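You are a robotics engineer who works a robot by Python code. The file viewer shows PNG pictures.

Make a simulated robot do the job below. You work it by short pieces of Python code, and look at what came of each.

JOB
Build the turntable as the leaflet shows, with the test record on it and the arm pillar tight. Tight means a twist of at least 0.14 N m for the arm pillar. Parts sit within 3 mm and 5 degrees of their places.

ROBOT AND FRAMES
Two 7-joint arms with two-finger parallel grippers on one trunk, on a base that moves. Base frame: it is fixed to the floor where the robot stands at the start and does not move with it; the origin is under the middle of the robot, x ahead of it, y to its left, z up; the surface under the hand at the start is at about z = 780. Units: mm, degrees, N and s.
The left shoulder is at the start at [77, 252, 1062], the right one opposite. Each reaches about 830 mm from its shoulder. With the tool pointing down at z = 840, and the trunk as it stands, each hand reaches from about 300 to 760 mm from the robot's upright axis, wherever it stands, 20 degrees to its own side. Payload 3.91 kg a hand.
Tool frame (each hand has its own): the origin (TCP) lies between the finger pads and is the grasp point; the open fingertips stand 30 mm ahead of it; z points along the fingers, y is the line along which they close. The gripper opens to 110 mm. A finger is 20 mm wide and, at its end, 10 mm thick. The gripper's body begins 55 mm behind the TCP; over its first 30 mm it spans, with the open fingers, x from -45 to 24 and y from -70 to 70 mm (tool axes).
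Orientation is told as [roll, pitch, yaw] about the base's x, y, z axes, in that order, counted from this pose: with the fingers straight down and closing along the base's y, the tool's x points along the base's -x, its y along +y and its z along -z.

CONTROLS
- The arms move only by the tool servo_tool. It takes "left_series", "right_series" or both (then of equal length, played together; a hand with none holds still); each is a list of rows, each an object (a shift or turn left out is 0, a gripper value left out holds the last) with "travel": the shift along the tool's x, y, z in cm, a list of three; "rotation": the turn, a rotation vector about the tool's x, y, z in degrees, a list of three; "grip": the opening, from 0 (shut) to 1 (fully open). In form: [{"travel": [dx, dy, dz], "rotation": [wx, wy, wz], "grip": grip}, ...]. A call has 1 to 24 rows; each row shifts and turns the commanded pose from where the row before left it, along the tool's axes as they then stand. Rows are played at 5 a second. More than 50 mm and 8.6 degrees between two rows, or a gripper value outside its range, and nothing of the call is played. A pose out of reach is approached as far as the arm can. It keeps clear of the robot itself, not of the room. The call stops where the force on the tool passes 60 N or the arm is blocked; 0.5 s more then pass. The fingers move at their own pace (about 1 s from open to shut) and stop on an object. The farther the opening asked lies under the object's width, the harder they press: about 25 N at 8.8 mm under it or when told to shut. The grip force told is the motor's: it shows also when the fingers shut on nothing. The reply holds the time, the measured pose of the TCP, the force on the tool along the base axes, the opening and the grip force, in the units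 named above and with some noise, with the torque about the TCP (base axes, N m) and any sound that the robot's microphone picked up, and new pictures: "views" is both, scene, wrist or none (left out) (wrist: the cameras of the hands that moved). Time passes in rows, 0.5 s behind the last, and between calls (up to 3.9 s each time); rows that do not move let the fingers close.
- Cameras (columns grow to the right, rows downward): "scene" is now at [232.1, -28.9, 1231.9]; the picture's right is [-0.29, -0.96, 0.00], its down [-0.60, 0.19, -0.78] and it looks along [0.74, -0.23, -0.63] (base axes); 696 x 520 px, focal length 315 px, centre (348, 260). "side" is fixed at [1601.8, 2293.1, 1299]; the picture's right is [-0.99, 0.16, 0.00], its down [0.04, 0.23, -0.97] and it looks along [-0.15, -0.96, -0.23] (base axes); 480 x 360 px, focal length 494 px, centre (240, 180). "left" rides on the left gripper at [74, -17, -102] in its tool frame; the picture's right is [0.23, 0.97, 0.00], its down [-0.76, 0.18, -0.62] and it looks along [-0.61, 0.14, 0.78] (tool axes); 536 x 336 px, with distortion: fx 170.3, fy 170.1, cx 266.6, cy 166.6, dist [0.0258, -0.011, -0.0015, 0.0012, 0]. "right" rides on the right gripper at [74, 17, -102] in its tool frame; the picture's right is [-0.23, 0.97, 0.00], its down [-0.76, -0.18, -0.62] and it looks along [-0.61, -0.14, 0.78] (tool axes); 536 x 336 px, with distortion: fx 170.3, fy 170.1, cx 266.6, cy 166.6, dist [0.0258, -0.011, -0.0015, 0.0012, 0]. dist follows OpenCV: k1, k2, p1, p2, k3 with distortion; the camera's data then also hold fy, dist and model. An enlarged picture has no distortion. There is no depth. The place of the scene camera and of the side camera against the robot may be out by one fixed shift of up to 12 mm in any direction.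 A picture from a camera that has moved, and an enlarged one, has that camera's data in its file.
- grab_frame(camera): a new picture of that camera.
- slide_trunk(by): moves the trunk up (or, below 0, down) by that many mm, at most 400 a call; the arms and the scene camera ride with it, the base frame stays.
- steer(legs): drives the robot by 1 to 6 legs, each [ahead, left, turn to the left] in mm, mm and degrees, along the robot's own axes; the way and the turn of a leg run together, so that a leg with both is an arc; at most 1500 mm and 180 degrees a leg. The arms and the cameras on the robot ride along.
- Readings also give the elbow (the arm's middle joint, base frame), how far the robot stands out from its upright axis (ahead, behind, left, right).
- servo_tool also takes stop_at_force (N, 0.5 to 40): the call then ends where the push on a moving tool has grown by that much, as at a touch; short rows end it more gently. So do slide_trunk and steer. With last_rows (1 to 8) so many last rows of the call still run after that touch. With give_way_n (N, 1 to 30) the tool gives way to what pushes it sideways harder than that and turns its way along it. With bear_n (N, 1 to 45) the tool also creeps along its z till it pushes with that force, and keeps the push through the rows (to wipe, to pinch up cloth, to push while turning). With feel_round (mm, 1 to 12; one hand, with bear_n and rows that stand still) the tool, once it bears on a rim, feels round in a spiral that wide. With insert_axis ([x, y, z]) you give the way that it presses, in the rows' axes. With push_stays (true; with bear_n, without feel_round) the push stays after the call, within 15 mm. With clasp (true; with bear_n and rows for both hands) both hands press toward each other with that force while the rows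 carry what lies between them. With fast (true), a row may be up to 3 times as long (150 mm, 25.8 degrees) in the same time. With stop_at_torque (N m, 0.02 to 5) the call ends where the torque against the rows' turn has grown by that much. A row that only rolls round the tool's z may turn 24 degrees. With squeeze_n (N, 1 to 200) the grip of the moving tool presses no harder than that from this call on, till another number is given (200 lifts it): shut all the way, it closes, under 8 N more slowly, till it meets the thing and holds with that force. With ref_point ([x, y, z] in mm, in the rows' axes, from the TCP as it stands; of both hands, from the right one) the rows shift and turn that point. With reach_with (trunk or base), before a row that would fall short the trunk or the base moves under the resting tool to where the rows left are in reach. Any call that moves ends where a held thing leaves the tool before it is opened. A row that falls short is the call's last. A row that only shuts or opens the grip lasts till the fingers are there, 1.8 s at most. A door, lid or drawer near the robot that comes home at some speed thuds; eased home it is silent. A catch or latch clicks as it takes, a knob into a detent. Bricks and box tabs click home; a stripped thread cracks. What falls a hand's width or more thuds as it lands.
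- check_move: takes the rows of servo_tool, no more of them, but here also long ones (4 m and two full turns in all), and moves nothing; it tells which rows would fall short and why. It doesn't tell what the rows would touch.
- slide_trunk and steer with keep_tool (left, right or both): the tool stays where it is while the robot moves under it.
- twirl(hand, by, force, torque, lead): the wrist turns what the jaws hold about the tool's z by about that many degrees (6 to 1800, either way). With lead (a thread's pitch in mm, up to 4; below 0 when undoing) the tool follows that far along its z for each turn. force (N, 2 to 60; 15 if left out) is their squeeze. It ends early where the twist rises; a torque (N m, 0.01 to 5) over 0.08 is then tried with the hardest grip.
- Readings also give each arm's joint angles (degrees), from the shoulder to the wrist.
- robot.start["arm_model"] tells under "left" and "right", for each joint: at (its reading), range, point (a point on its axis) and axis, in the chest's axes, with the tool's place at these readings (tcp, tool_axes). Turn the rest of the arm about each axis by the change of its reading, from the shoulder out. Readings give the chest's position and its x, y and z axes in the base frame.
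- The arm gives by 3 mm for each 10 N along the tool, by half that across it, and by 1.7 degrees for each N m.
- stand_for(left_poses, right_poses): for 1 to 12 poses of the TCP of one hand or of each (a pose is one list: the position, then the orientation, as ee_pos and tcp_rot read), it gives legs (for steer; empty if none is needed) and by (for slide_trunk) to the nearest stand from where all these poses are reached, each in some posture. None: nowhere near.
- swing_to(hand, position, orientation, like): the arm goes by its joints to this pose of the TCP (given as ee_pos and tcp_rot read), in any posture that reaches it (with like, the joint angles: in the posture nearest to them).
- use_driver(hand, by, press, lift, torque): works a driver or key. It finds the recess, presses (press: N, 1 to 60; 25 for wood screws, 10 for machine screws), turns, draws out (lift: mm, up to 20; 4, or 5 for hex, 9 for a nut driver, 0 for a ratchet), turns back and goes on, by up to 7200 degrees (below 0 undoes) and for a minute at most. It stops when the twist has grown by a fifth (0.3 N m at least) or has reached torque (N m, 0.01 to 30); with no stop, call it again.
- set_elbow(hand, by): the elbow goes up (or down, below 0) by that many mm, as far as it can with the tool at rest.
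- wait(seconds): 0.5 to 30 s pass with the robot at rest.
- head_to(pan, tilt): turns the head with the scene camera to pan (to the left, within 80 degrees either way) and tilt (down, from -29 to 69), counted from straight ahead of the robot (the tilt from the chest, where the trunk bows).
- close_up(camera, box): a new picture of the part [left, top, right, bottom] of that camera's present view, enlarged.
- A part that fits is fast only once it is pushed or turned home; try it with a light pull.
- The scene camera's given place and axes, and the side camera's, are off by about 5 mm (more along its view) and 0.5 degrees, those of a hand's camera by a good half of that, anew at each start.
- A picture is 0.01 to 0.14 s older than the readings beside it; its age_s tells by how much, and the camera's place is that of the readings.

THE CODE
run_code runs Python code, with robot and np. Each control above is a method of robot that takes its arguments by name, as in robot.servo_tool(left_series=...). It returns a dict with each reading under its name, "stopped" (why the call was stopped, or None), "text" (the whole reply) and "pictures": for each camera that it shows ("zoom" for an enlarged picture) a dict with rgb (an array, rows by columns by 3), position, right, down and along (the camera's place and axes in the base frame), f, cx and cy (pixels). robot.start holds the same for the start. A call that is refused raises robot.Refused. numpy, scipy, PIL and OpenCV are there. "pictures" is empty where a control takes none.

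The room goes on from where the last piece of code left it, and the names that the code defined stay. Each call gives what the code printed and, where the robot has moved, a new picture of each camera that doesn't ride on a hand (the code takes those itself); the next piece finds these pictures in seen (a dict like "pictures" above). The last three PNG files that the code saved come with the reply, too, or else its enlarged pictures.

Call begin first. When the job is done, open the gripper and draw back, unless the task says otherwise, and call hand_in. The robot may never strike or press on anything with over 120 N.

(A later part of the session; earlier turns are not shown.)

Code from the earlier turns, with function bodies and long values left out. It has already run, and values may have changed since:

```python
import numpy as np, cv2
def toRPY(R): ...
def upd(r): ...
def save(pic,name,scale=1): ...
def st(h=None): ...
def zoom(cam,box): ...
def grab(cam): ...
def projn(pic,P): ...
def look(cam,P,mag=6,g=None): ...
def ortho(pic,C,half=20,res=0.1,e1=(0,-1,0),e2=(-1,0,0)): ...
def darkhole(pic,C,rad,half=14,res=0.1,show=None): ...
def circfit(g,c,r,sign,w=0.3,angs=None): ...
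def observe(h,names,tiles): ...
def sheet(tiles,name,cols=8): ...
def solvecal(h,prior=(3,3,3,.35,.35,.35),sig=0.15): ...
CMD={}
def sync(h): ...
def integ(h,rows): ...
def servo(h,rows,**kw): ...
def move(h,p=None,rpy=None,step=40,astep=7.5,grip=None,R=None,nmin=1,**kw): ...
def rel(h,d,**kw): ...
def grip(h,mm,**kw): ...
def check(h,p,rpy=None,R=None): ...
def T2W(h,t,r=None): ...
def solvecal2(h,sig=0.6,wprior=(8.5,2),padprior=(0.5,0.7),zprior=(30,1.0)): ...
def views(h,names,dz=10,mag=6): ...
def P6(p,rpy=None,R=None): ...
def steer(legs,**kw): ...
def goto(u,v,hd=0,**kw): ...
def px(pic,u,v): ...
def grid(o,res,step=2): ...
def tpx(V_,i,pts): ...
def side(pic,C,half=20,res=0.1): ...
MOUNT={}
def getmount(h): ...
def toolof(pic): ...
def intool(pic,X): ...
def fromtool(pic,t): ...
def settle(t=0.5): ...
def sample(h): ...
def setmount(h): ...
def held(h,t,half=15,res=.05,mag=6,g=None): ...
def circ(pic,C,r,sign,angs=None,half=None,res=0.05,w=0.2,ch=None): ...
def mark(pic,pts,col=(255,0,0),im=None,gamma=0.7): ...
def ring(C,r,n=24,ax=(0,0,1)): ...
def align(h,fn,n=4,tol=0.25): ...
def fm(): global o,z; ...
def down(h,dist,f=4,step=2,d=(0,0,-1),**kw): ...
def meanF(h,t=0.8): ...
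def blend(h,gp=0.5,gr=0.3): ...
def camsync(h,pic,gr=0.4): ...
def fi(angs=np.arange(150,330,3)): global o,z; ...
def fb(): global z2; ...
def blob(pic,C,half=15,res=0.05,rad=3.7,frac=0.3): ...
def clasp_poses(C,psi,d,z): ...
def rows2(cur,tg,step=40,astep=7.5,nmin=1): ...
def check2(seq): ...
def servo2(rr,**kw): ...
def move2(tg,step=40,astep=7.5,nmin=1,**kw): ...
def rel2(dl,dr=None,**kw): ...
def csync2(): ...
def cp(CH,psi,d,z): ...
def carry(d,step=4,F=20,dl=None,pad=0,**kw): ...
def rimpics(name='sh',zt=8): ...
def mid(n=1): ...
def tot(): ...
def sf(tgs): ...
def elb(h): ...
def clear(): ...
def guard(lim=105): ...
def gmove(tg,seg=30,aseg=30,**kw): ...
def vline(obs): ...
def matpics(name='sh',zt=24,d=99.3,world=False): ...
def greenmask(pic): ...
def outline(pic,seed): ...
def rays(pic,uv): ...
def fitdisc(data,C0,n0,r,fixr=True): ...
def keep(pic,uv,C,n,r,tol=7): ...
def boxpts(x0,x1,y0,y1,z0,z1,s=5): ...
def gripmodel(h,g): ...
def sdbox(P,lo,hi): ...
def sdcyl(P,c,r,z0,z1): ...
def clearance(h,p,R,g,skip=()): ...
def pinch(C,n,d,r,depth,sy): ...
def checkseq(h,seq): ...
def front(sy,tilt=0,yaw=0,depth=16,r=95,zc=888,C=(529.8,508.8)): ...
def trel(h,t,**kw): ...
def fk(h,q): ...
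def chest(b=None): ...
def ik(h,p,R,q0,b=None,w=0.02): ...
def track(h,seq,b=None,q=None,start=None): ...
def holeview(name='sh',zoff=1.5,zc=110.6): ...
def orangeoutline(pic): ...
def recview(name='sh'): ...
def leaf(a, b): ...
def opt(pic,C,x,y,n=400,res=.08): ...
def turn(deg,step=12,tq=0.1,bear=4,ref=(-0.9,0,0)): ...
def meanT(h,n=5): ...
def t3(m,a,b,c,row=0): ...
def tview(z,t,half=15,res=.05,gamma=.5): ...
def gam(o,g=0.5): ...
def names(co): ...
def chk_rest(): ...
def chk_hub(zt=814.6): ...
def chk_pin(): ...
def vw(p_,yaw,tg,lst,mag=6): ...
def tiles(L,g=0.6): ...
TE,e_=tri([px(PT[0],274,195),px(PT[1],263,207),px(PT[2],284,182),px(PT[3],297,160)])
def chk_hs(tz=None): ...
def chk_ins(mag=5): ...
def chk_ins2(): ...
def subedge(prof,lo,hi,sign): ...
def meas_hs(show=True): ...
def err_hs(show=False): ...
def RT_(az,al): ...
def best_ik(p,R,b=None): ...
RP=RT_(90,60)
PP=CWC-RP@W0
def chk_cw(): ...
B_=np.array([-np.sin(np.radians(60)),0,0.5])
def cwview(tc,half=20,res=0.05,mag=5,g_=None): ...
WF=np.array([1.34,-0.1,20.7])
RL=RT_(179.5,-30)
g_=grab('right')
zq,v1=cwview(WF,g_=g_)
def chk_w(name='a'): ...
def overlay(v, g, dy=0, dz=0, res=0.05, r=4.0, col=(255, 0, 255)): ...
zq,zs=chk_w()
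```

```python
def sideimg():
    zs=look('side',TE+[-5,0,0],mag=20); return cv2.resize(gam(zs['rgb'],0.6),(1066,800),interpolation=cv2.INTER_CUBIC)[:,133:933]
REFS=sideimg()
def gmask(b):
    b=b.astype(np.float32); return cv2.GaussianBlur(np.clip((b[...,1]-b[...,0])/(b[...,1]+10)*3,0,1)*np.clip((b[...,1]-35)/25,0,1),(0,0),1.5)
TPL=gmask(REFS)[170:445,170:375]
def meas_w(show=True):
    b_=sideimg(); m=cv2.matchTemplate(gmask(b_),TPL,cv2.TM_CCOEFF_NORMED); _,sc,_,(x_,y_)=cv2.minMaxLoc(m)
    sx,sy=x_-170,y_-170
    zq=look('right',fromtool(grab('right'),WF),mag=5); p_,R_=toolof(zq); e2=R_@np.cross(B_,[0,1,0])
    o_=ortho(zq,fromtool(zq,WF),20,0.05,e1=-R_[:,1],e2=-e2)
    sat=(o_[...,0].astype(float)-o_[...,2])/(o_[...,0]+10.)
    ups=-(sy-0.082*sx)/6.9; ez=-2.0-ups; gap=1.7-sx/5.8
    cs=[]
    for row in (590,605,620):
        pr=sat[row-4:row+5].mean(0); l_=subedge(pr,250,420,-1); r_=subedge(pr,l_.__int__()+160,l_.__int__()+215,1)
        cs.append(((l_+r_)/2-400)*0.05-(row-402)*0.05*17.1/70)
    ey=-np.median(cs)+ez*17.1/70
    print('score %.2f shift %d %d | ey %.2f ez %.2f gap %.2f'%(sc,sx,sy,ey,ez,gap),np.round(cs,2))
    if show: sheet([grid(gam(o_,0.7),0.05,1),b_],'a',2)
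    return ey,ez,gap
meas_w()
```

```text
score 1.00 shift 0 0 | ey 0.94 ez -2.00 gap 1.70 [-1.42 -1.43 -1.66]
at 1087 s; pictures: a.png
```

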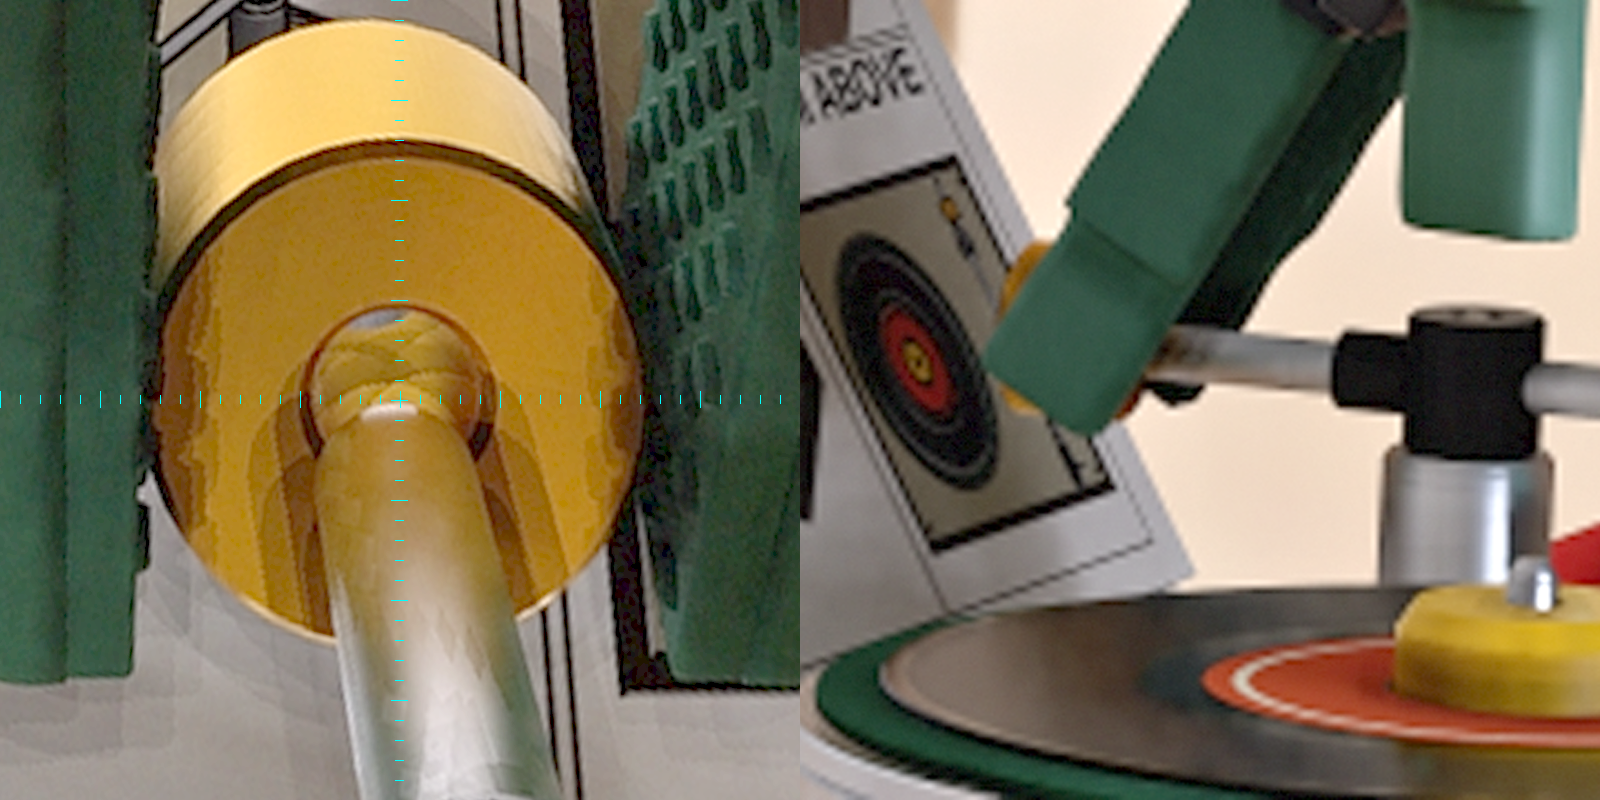

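```python
ey,ez,gap=0.94,-2.0,1.7
for it in range(7):
    k_=0.9 if it==0 else 0.6
    rel('right',(6-np.clip(gap-1.3,-2,2)*0.7,np.clip(ey,-2,2)*k_,np.clip(ez,-2.5,2.5)*k_),step=3)
    r=rel('right',(-6,0.05,0),step=1.5,stop_at_force=3); settle(0.6)
    ey,ez,gap=meas_w()
    if r['stopped'] or (abs(ey)<0.35 and abs(ez)<0.35): break
st('right')
```

```text
score 1.00 shift 1 20 | ey -0.16 ez 0.89 gap 1.53 [0.38 0.32 0.47]
score 1.00 shift 5 20 | ey 0.25 ez 0.84 gap 0.84 [-0.05 -0.18 -0.02]
score 1.00 shift -9 14 | ey -0.29 ez 0.14 gap 3.25 [0.33 0.23 0.51]
right p [644.59 344.36 915.4 ] rpy [ -0.  -30.3  -0.6] F [-0.69  0.33 -0.5 ] T [0.01 0.03 0.02] open 25.3 gf 24.8 q [123.3, 22.9, -89.3, 106.6, -118.6, 87.6, -95.6]
at 1096 s; pictures: scene, side, a.png
```

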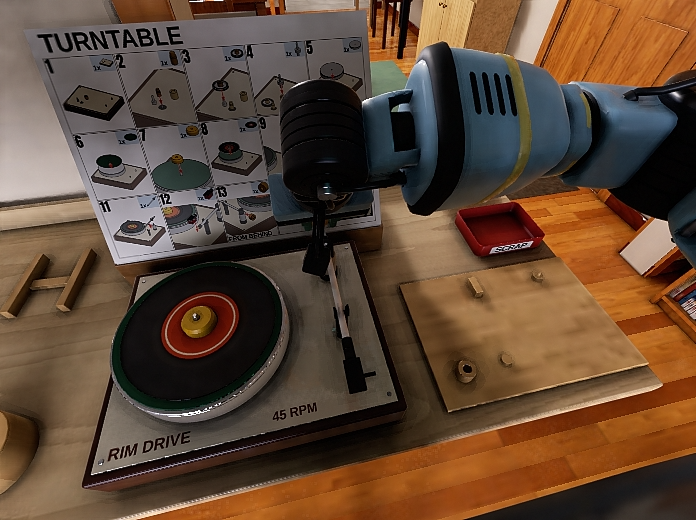

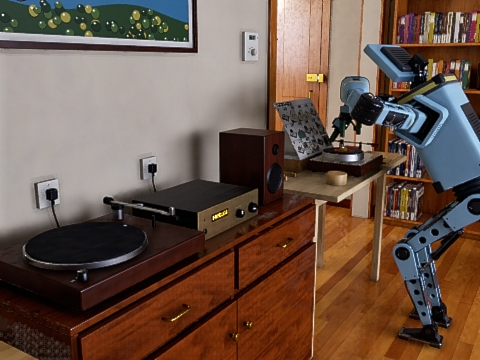

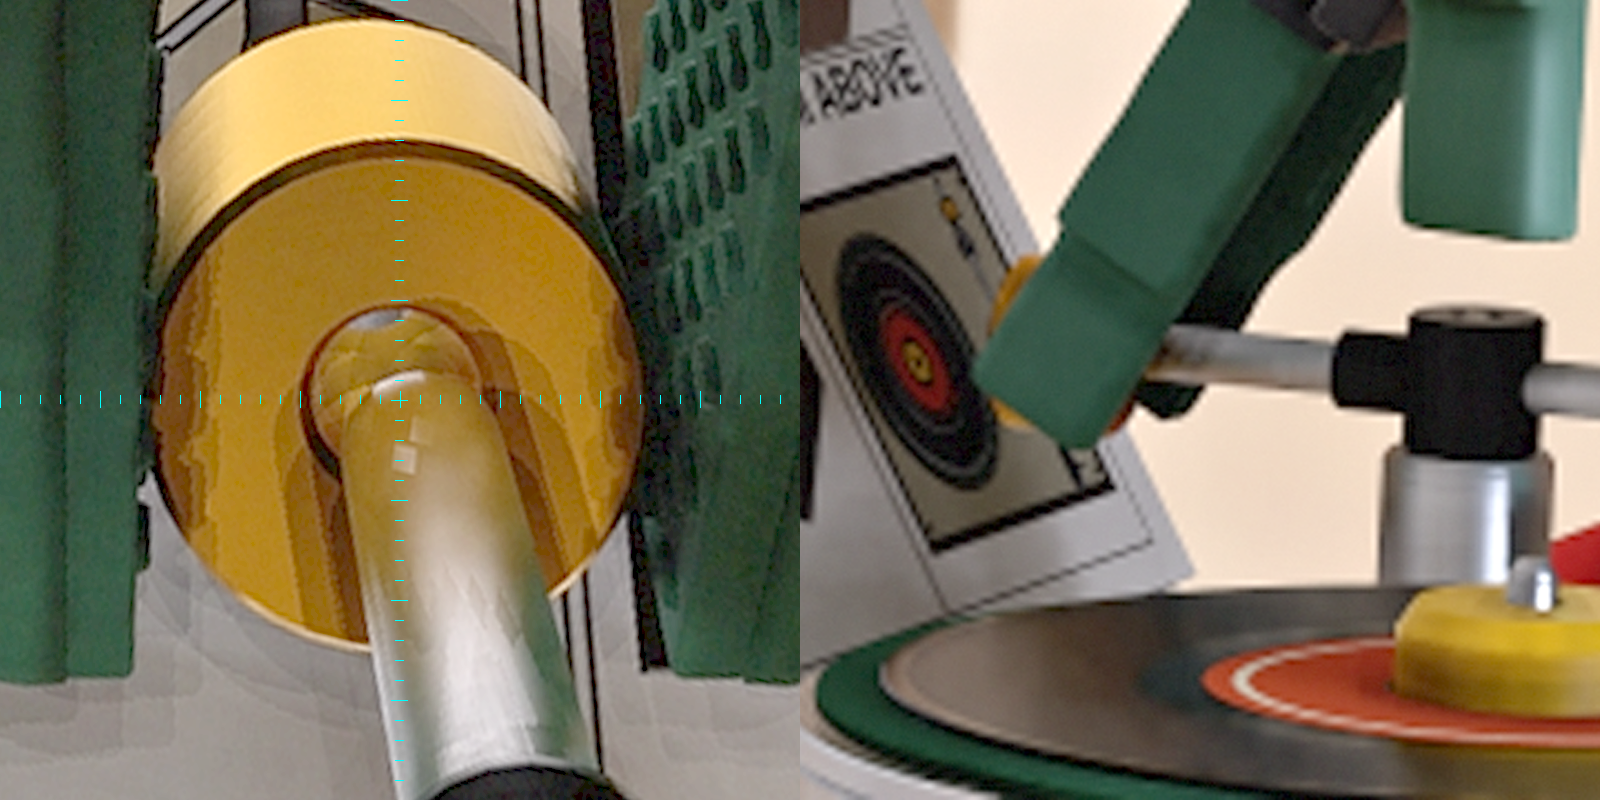

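```python
r=down('right',16,f=4,step=1,d=(-1,-0.005,0)); settle(0.7); st('right')
zq,zs=chk_w()
```

```text
stopped: None
right p [627.01 344.31 915.5 ] rpy [  0.2 -30.3  -0.5] F [ 0.39  0.47 -1.4 ] T [ 0.01 -0.02 -0.02] open 25.3 gf 24.9 q [123.3, 23.5, -89.2, 110.2, -118.5, 89.1, -93.0]
right p [627.08 344.24 915.6 ] rpy [  0.2 -30.2  -0.6] F [ 0.52  0.32 -0.7 ] T [-0.01  0.02 -0.02] open 25.3 gf 25.2 q [123.4, 23.5, -89.2, 110.2, -118.5, 89.1, -93.0]
face [637.77 342.05 896.9 ] [ -0.02 -30.19  -0.53]
at 1100 s; pictures: scene, side, a.png
```

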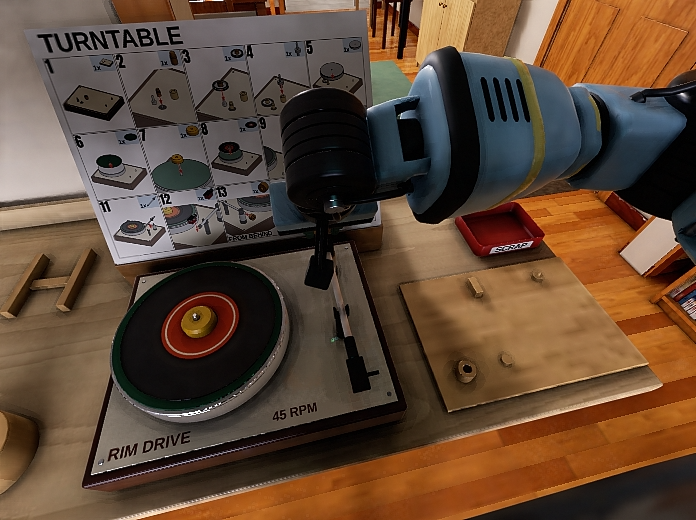

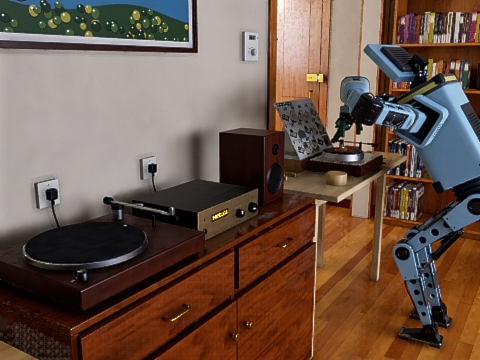

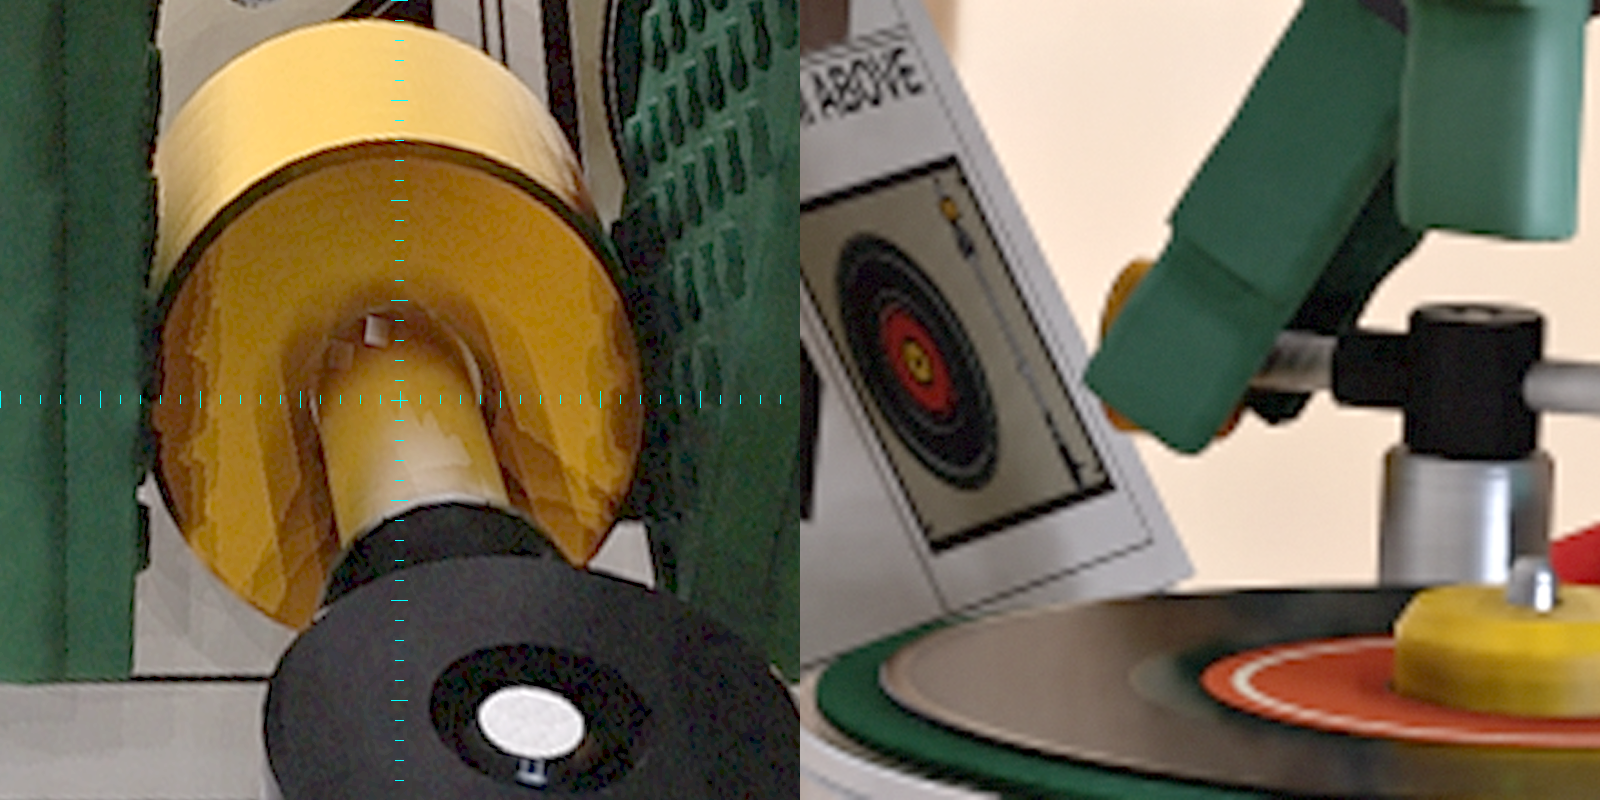

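```python
r=down('right',22,f=5,step=1,d=(-1,0.0,0)); settle(0.7); st('right')
zq,zs=chk_w()
zs=look('side',[520,344,890],mag=8); save(gam(zs['rgb'],0.7),'b',2.2)
```

```text
>> stopped in row 22 (right hand): the force on the tool changed by as much as was asked; the commanded pose now lies on the row's line, as far along as the tool got
stopped: stopped in row 22 (right hand): the force on the tool changed by as much as was asked; the commanded pose now lies on the row's line, as far along as the tool got
right p [610.1  344.72 915.5 ] rpy [  0.1 -29.9  -0.8] F [ 0.71 -0.97 -0.5 ] T [-0.01 -0.02  0.  ] open 25.3 gf 24.8 q [123.3, 23.6, -89.1, 113.5, -118.3, 90.8, -90.2]
STOPPED: stopped in row 22 (right hand): the force on the tool changed by as much as was asked; the commanded pose now lies on the row's line, as far along as the tool got
right p [610.1  344.72 915.5 ] rpy [  0.1 -29.9  -0.8] F [ 1.16 -0.58 -1.3 ] T [-0.03  0.01 -0.02] open 25.3 gf 24.4 q [123.3, 23.6, -89.1, 113.5, -118.3, 90.8, -90.2]
face [619.01 344.39 896.69] [  0.07 -30.05  -0.79]
at 1106 s; pictures: scene, side, a.png, b.png
```

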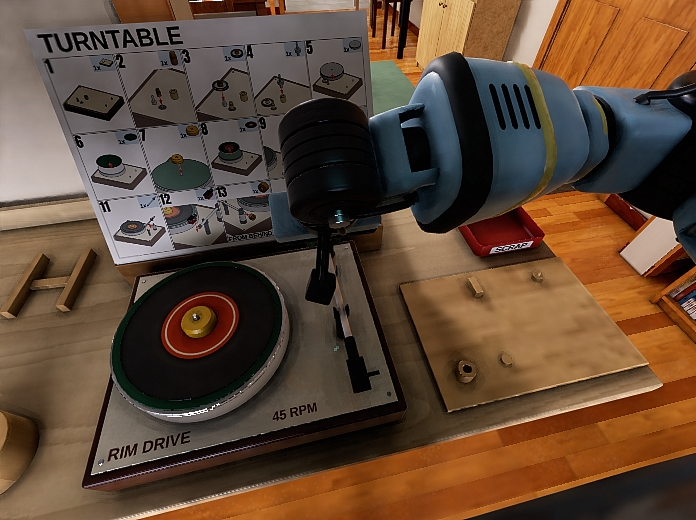

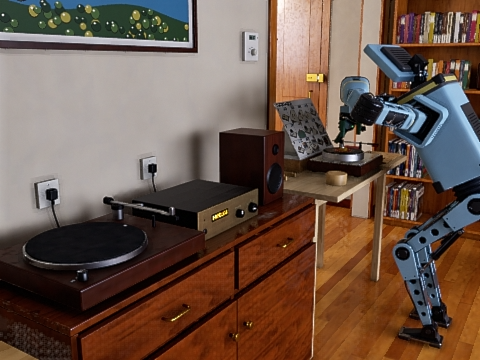

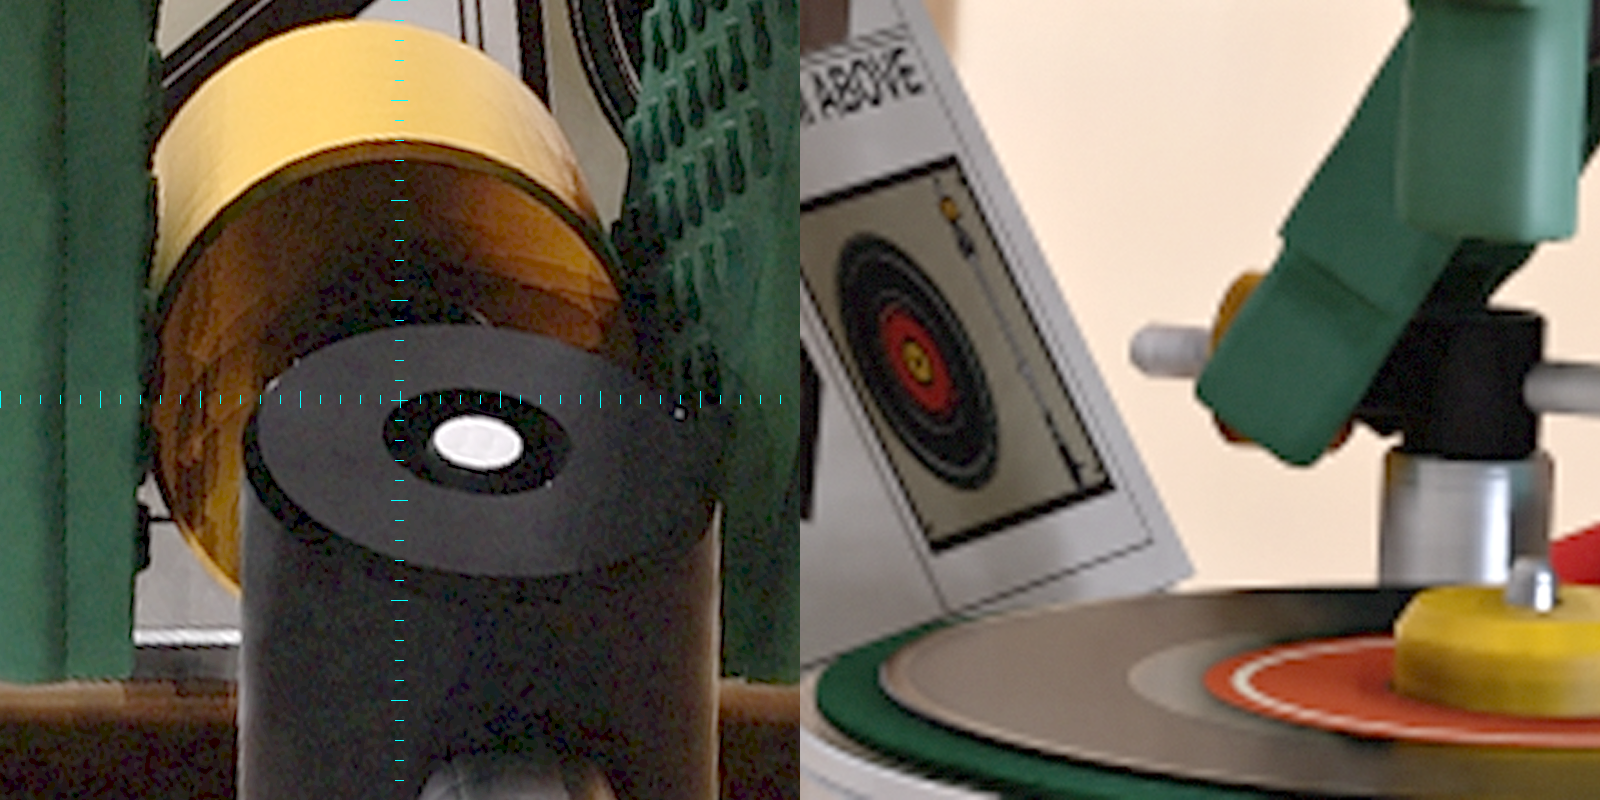

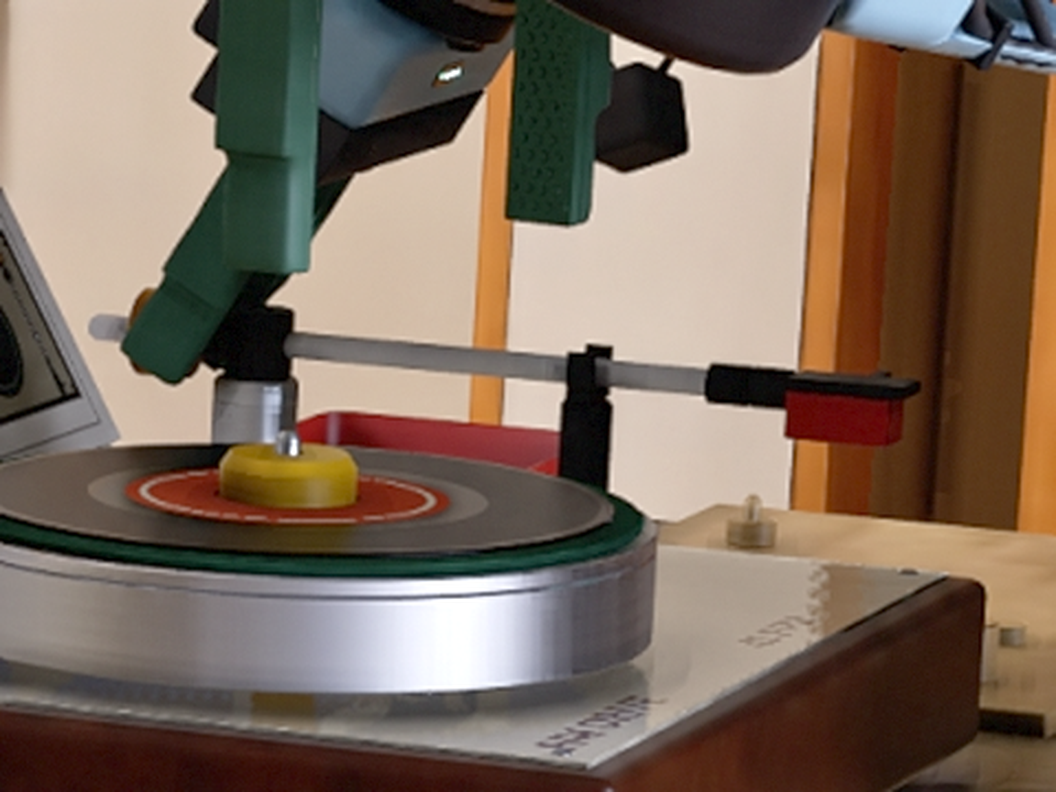

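```python
r=down('right',8,f=12,step=1,d=(-1,0.0,0)); settle(0.7); st('right')
zq,zs=chk_w()
```

```text
>> stopped in row 6 (right hand): the force on the tool changed by as much as was asked; the commanded pose now lies on the row's line, as far along as the tool got
stopped: stopped in row 6 (right hand): the force on the tool changed by as much as was asked; the commanded pose now lies on the row's line, as far along as the tool got
right p [609.71 344.25 915.8 ] rpy [  0.1 -30.6  -1.1] F [ 3.21  0.27 -1.4 ] T [-0.01 -0.03  0.03] open 25.3 gf 24.4 q [123.4, 23.7, -89.2, 114.0, -118.9, 91.0, -89.6]
STOPPED: stopped in row 6 (right hand): the force on the tool changed by as much as was asked; the commanded pose now lies on the row's line, as far along as the tool got
right p [609.79 344.31 916.  ] rpy [  0.2 -30.2  -1.2] F [ 4.31 -0.23 -2.  ] T [ 0.01 -0.09  0.03] open 25.3 gf 25.2 q [123.3, 23.7, -89.0, 113.8, -118.5, 91.0, -89.7]
face [617.88 343.96 896.43] [  0.2  -30.23  -1.03]
at 1108 s; pictures: scene, side, a.png
```

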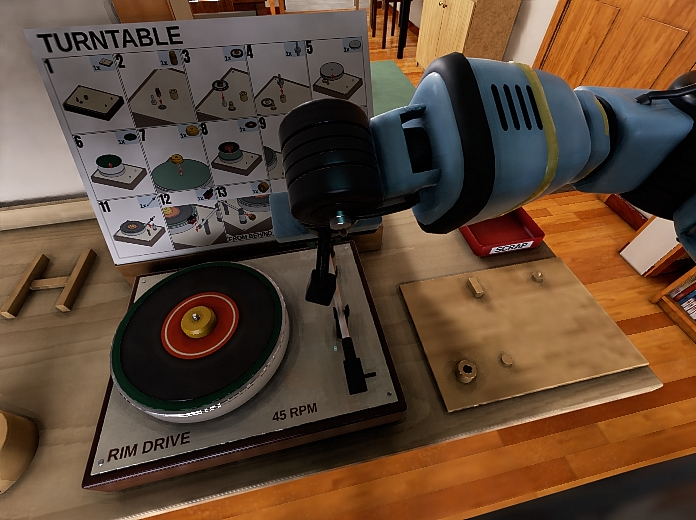

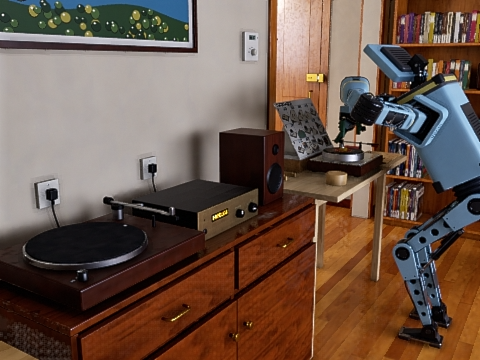

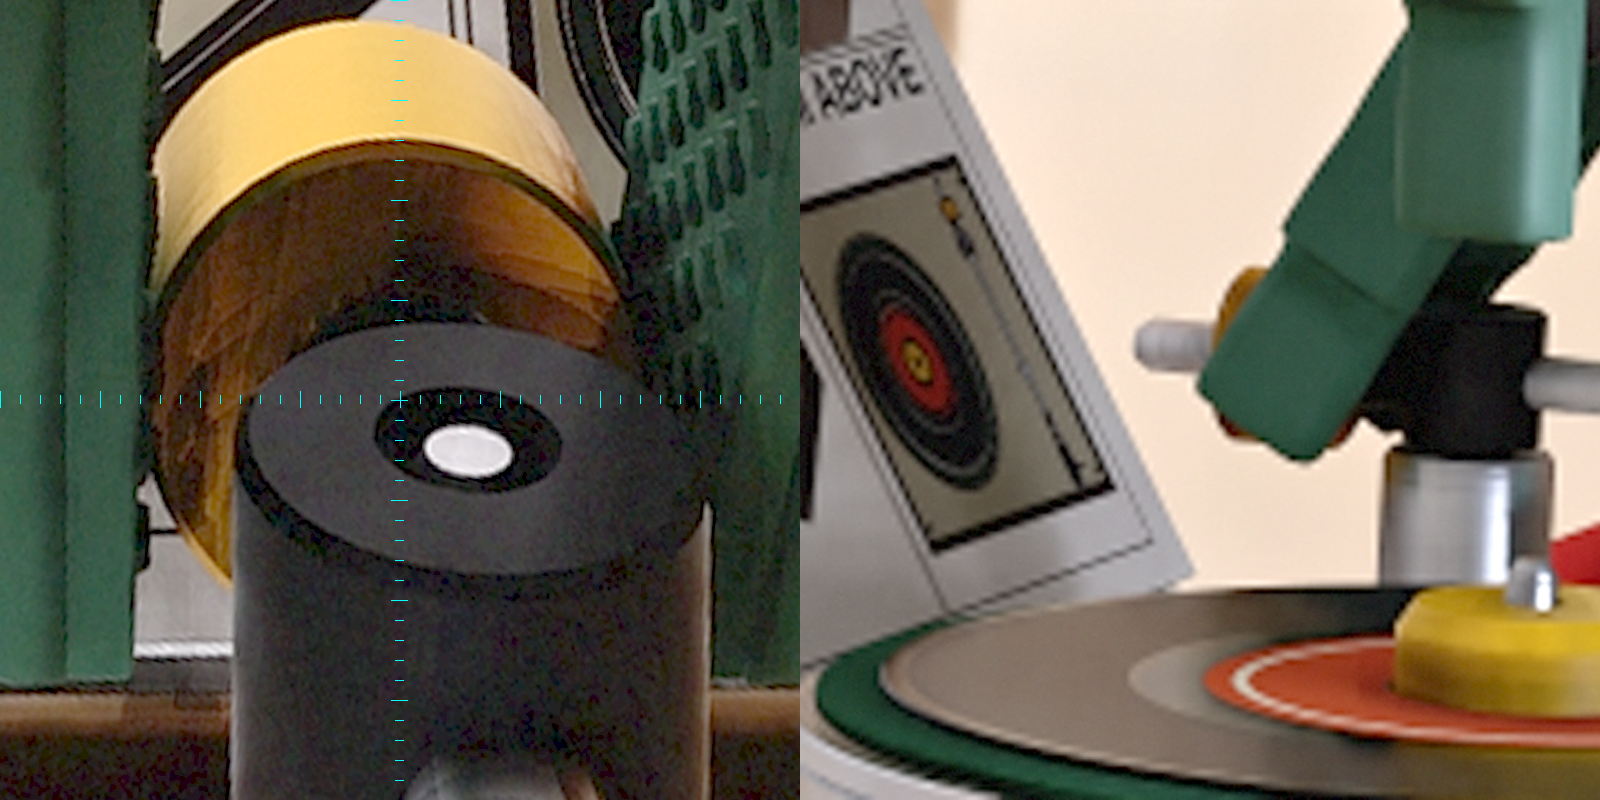

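```python
rel('right',(2,0,-0.3),step=1); settle(0.6); st('right')
r=down('right',4,f=2,step=0.8,d=(1,0,0)); settle(0.6); st('right')
zq,zs=chk_w('a')
r=down('right',10,f=5,step=1,d=(-1,0,0)); settle(0.6); st('right')
zq,zs=chk_w('b')
```

```text
right p [609.28 345.2  915.9 ] rpy [  0.3 -30.1  -1. ] F [ 0.18 -0.51 -0.5 ] T [-0.02  0.01 -0.02] open 25.3 gf 25.1 q [123.3, 23.7, -89.0, 113.5, -118.4, 90.9, -90.0]
stopped: None
right p [614.51 344.97 916.4 ] rpy [  0.1 -30.   -0.7] F [-0.02 -0.28 -0.3 ] T [ 0.04  0.03 -0.02] open 25.3 gf 24.7 q [123.3, 23.6, -89.0, 112.6, -118.2, 90.4, -91.0]
right p [614.43 344.91 916.3 ] rpy [  0.1 -30.   -0.7] F [-0.78 -0.02 -0.5 ] T [0.02 0.03 0.02] open 25.3 gf 25.2 q [123.3, 23.6, -89.0, 112.6, -118.2, 90.4, -91.0]
face [623.99 343.91 896.19] [  0.15 -29.97  -0.74]
  >> stopped in row 9 (right hand): the force on the tool changed by as much as was asked; the commanded pose now lies on the row's line, as far along as the tool got
stopped: stopped in row 9 (right hand): the force on the tool changed by as much as was asked; the commanded pose now lies on the row's line, as far along as the tool got
right p [609.07 344.22 914.7 ] rpy [ -0.1 -30.1  -0.6] F [ 3.84 -0.91 -1.8 ] T [-0.01 -0.03  0.  ] open 25.3 gf 25.0 q [123.3, 23.8, -89.0, 113.7, -118.4, 90.8, -90.2]
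STOPPED: stopped in row 9 (right hand): the force on the tool changed by as much as was asked; the commanded pose now lies on the row's line, as far along as the tool got
right p [609.07 344.22 914.8 ] rpy [ -0.1 -30.1  -0.6] F [ 2.16 -0.51 -1.2 ] T [-0.02 -0.02  0.01] open 25.3 gf 24.7 q [123.3, 23.8, -89.0, 113.7, -118.4, 90.8, -90.2]
face [618.91 344.64 895.96] [  0.11 -30.    -0.68]
at 1114 s; pictures: scene, side, a.png, b.png
```

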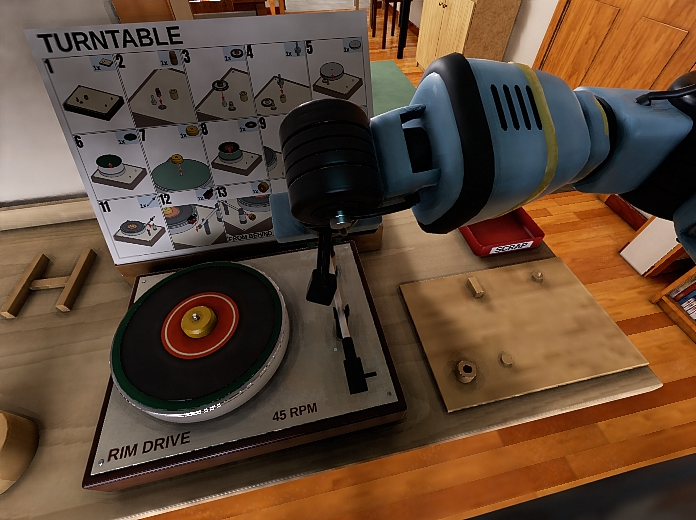

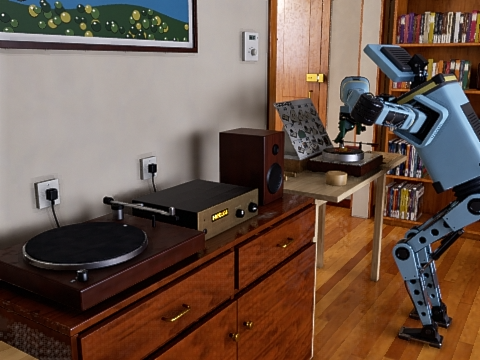

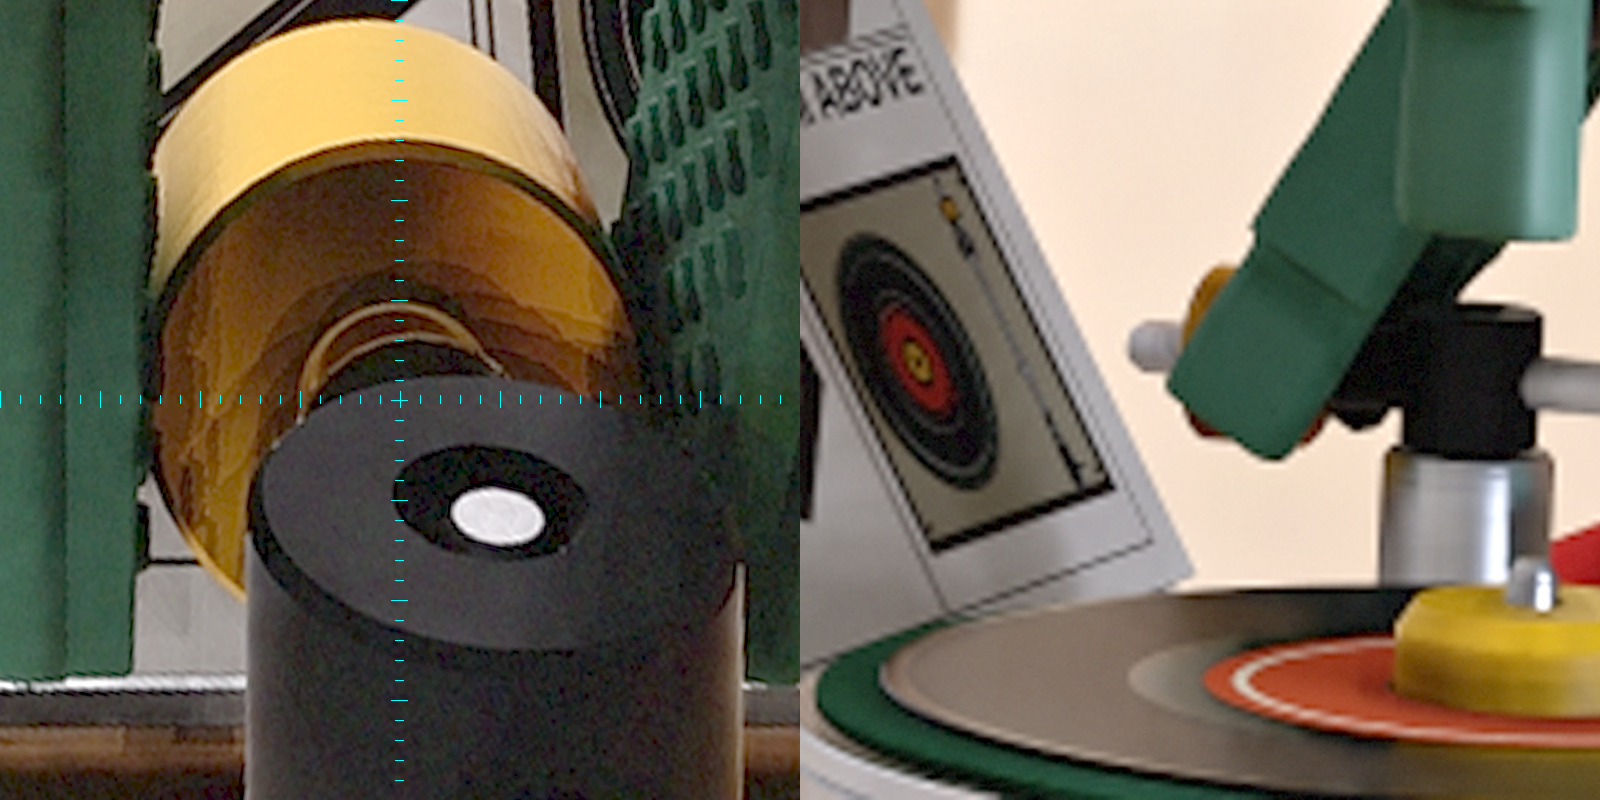

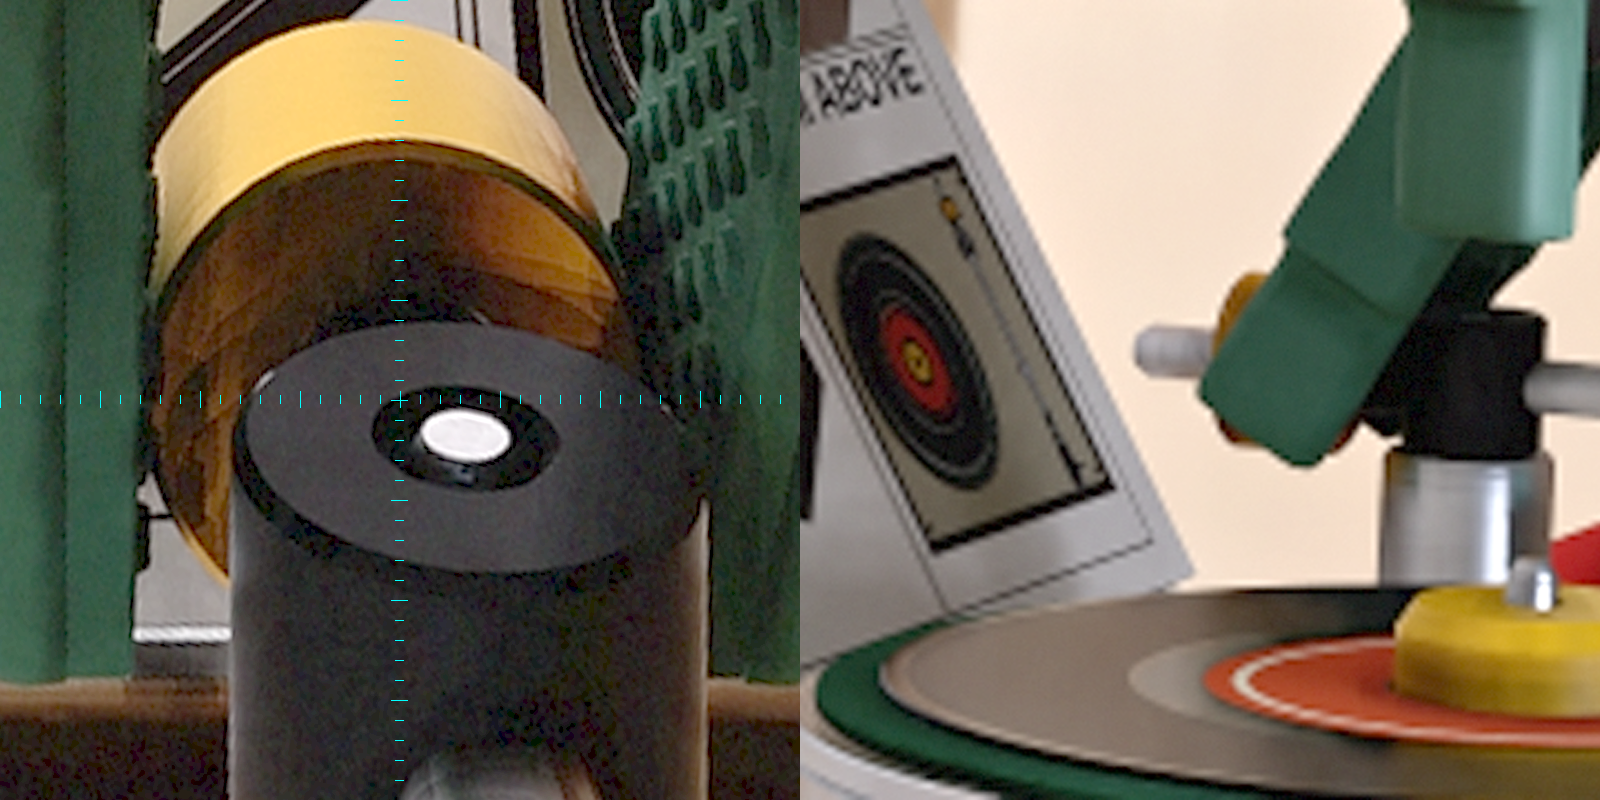

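```python
grip('right',32); grip('right',48); settle(0.5); st('right')
r=down('right',45,f=3,step=3,d=(-0.25,0,0.97)); settle(0.6)
move('right',(610,343,985),R=RT_(180,0),step=15,astep=5); settle(0.7)
g_=grab('right'); camsync('right',g_)
zs=look('side',[535,344,890],mag=8); save(gam(zs['rgb'],0.7),'b',2.5)
PF=[]
vw((625,345,965),-45,np.array([622,343,896.]),PF,5)
vw((625,350,965),-90,np.array([622,343,896.]),PF,5)
o1=grid(gam(ortho(PF[1],[622,343.3,895.6],36,0.09),0.6),0.09,2)
save(o1,'a')
```

```text
right p [608.76 345.8  915.4 ] rpy [  0.1 -30.   -0.6] F [ 0.04 -0.5  -0.4 ] T [0.03 0.01 0.02] open 48.0 gf 0.1 q [123.3, 23.7, -89.0, 113.6, -118.4, 90.8, -90.2]
stopped: None
right p [599.58 345.38 959.  ] rpy [  0.1 -30.   -0.6] F [ 0.48 -0.25  0.  ] T [ 0.01 -0.01  0.02] open 48.0 gf 0.1 q [127.2, 23.7, -85.2, 114.7, -113.0, 94.4, -90.5]
at 1128 s; pictures: scene, side, b.png, a.png
```

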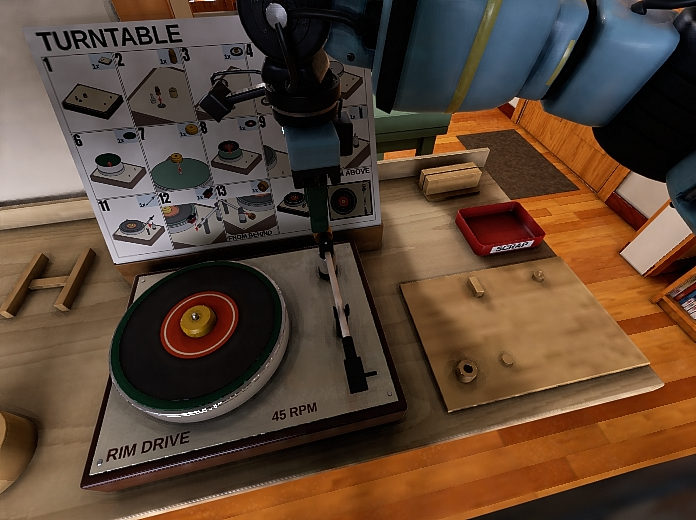

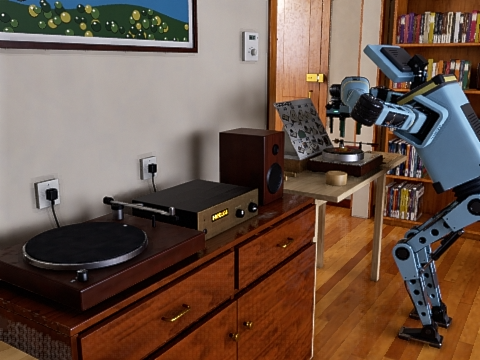

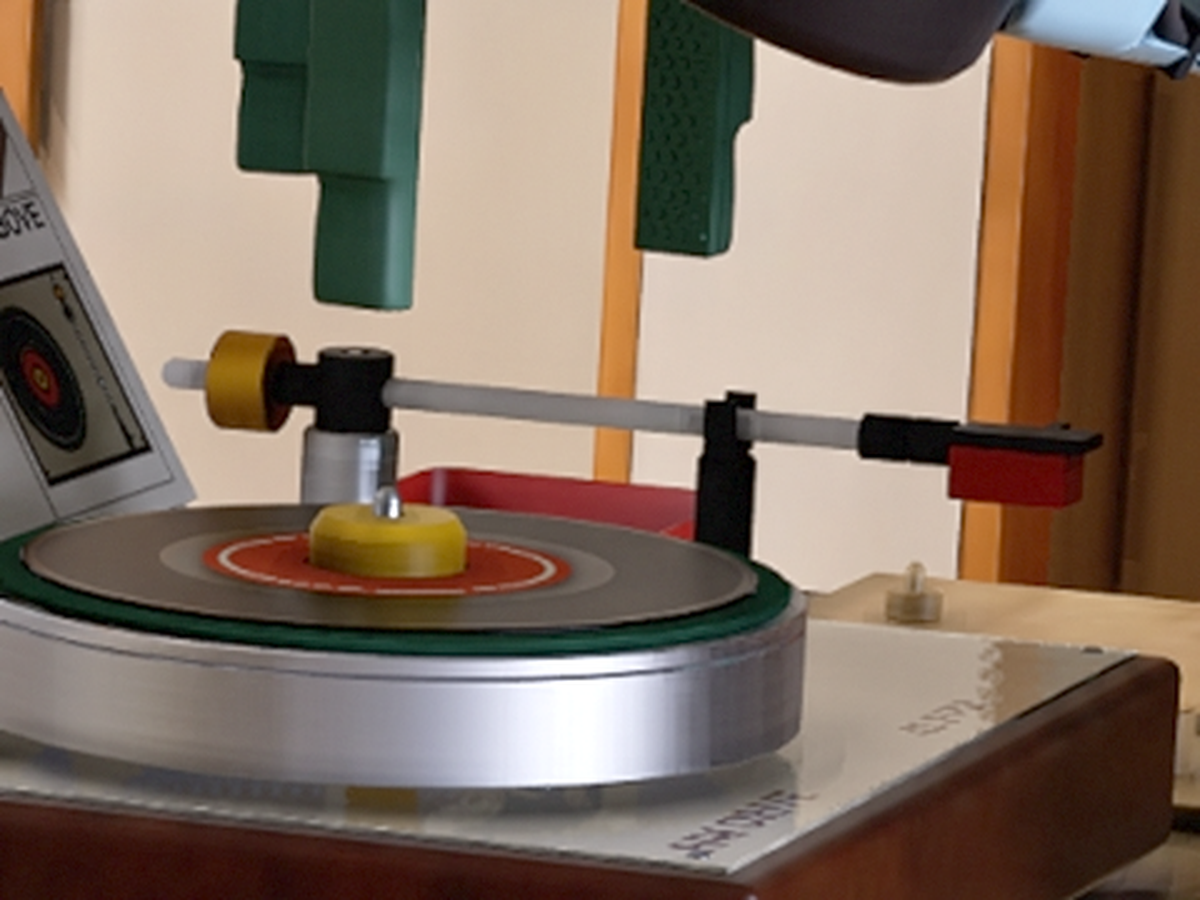

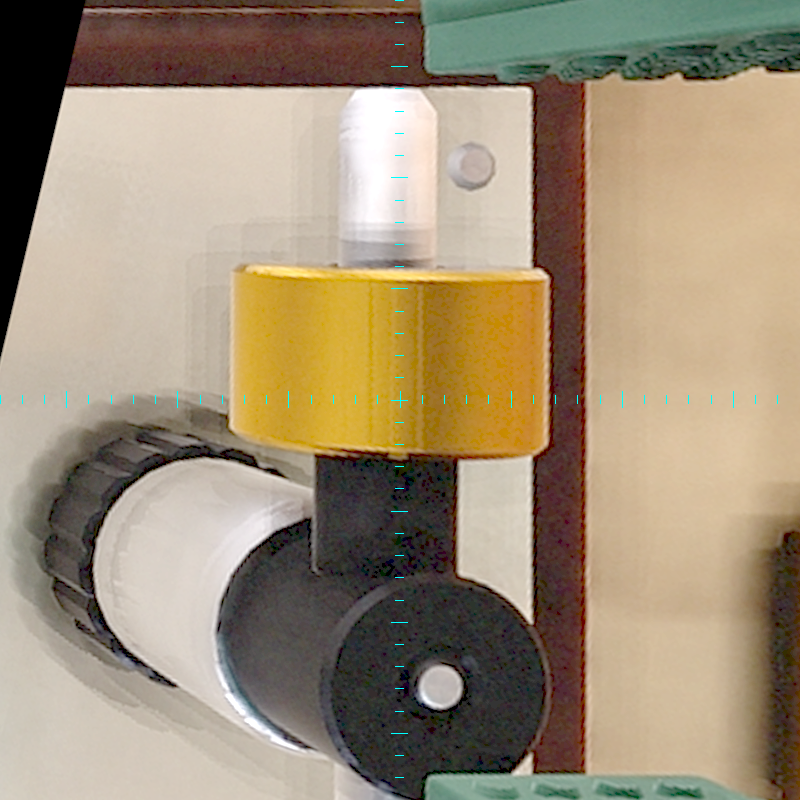

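```python
PR=[]
move('right',(590,345,975),rpy=[0,0,-45],step=25)
vw((560,327,960),0,np.array([500,344.5,900.]),PR,6)
g_=grab('right')
zq=look('right',[520,344.5,900],mag=3,g=g_)
o1=grid(gam(ortho(PR[0],[500,344.5,903],16,0.05),0.5),0.05,1)
o2=grid(gam(ortho(PR[0],[500,344.5,896],16,0.05),0.5),0.05,1)
print(PR[0]['position'])
sheet([o1,o2],'a',2)
```

```text
[ 483.15  343.26 1067.51]
at 1133 s; pictures: scene, side, a.png
```

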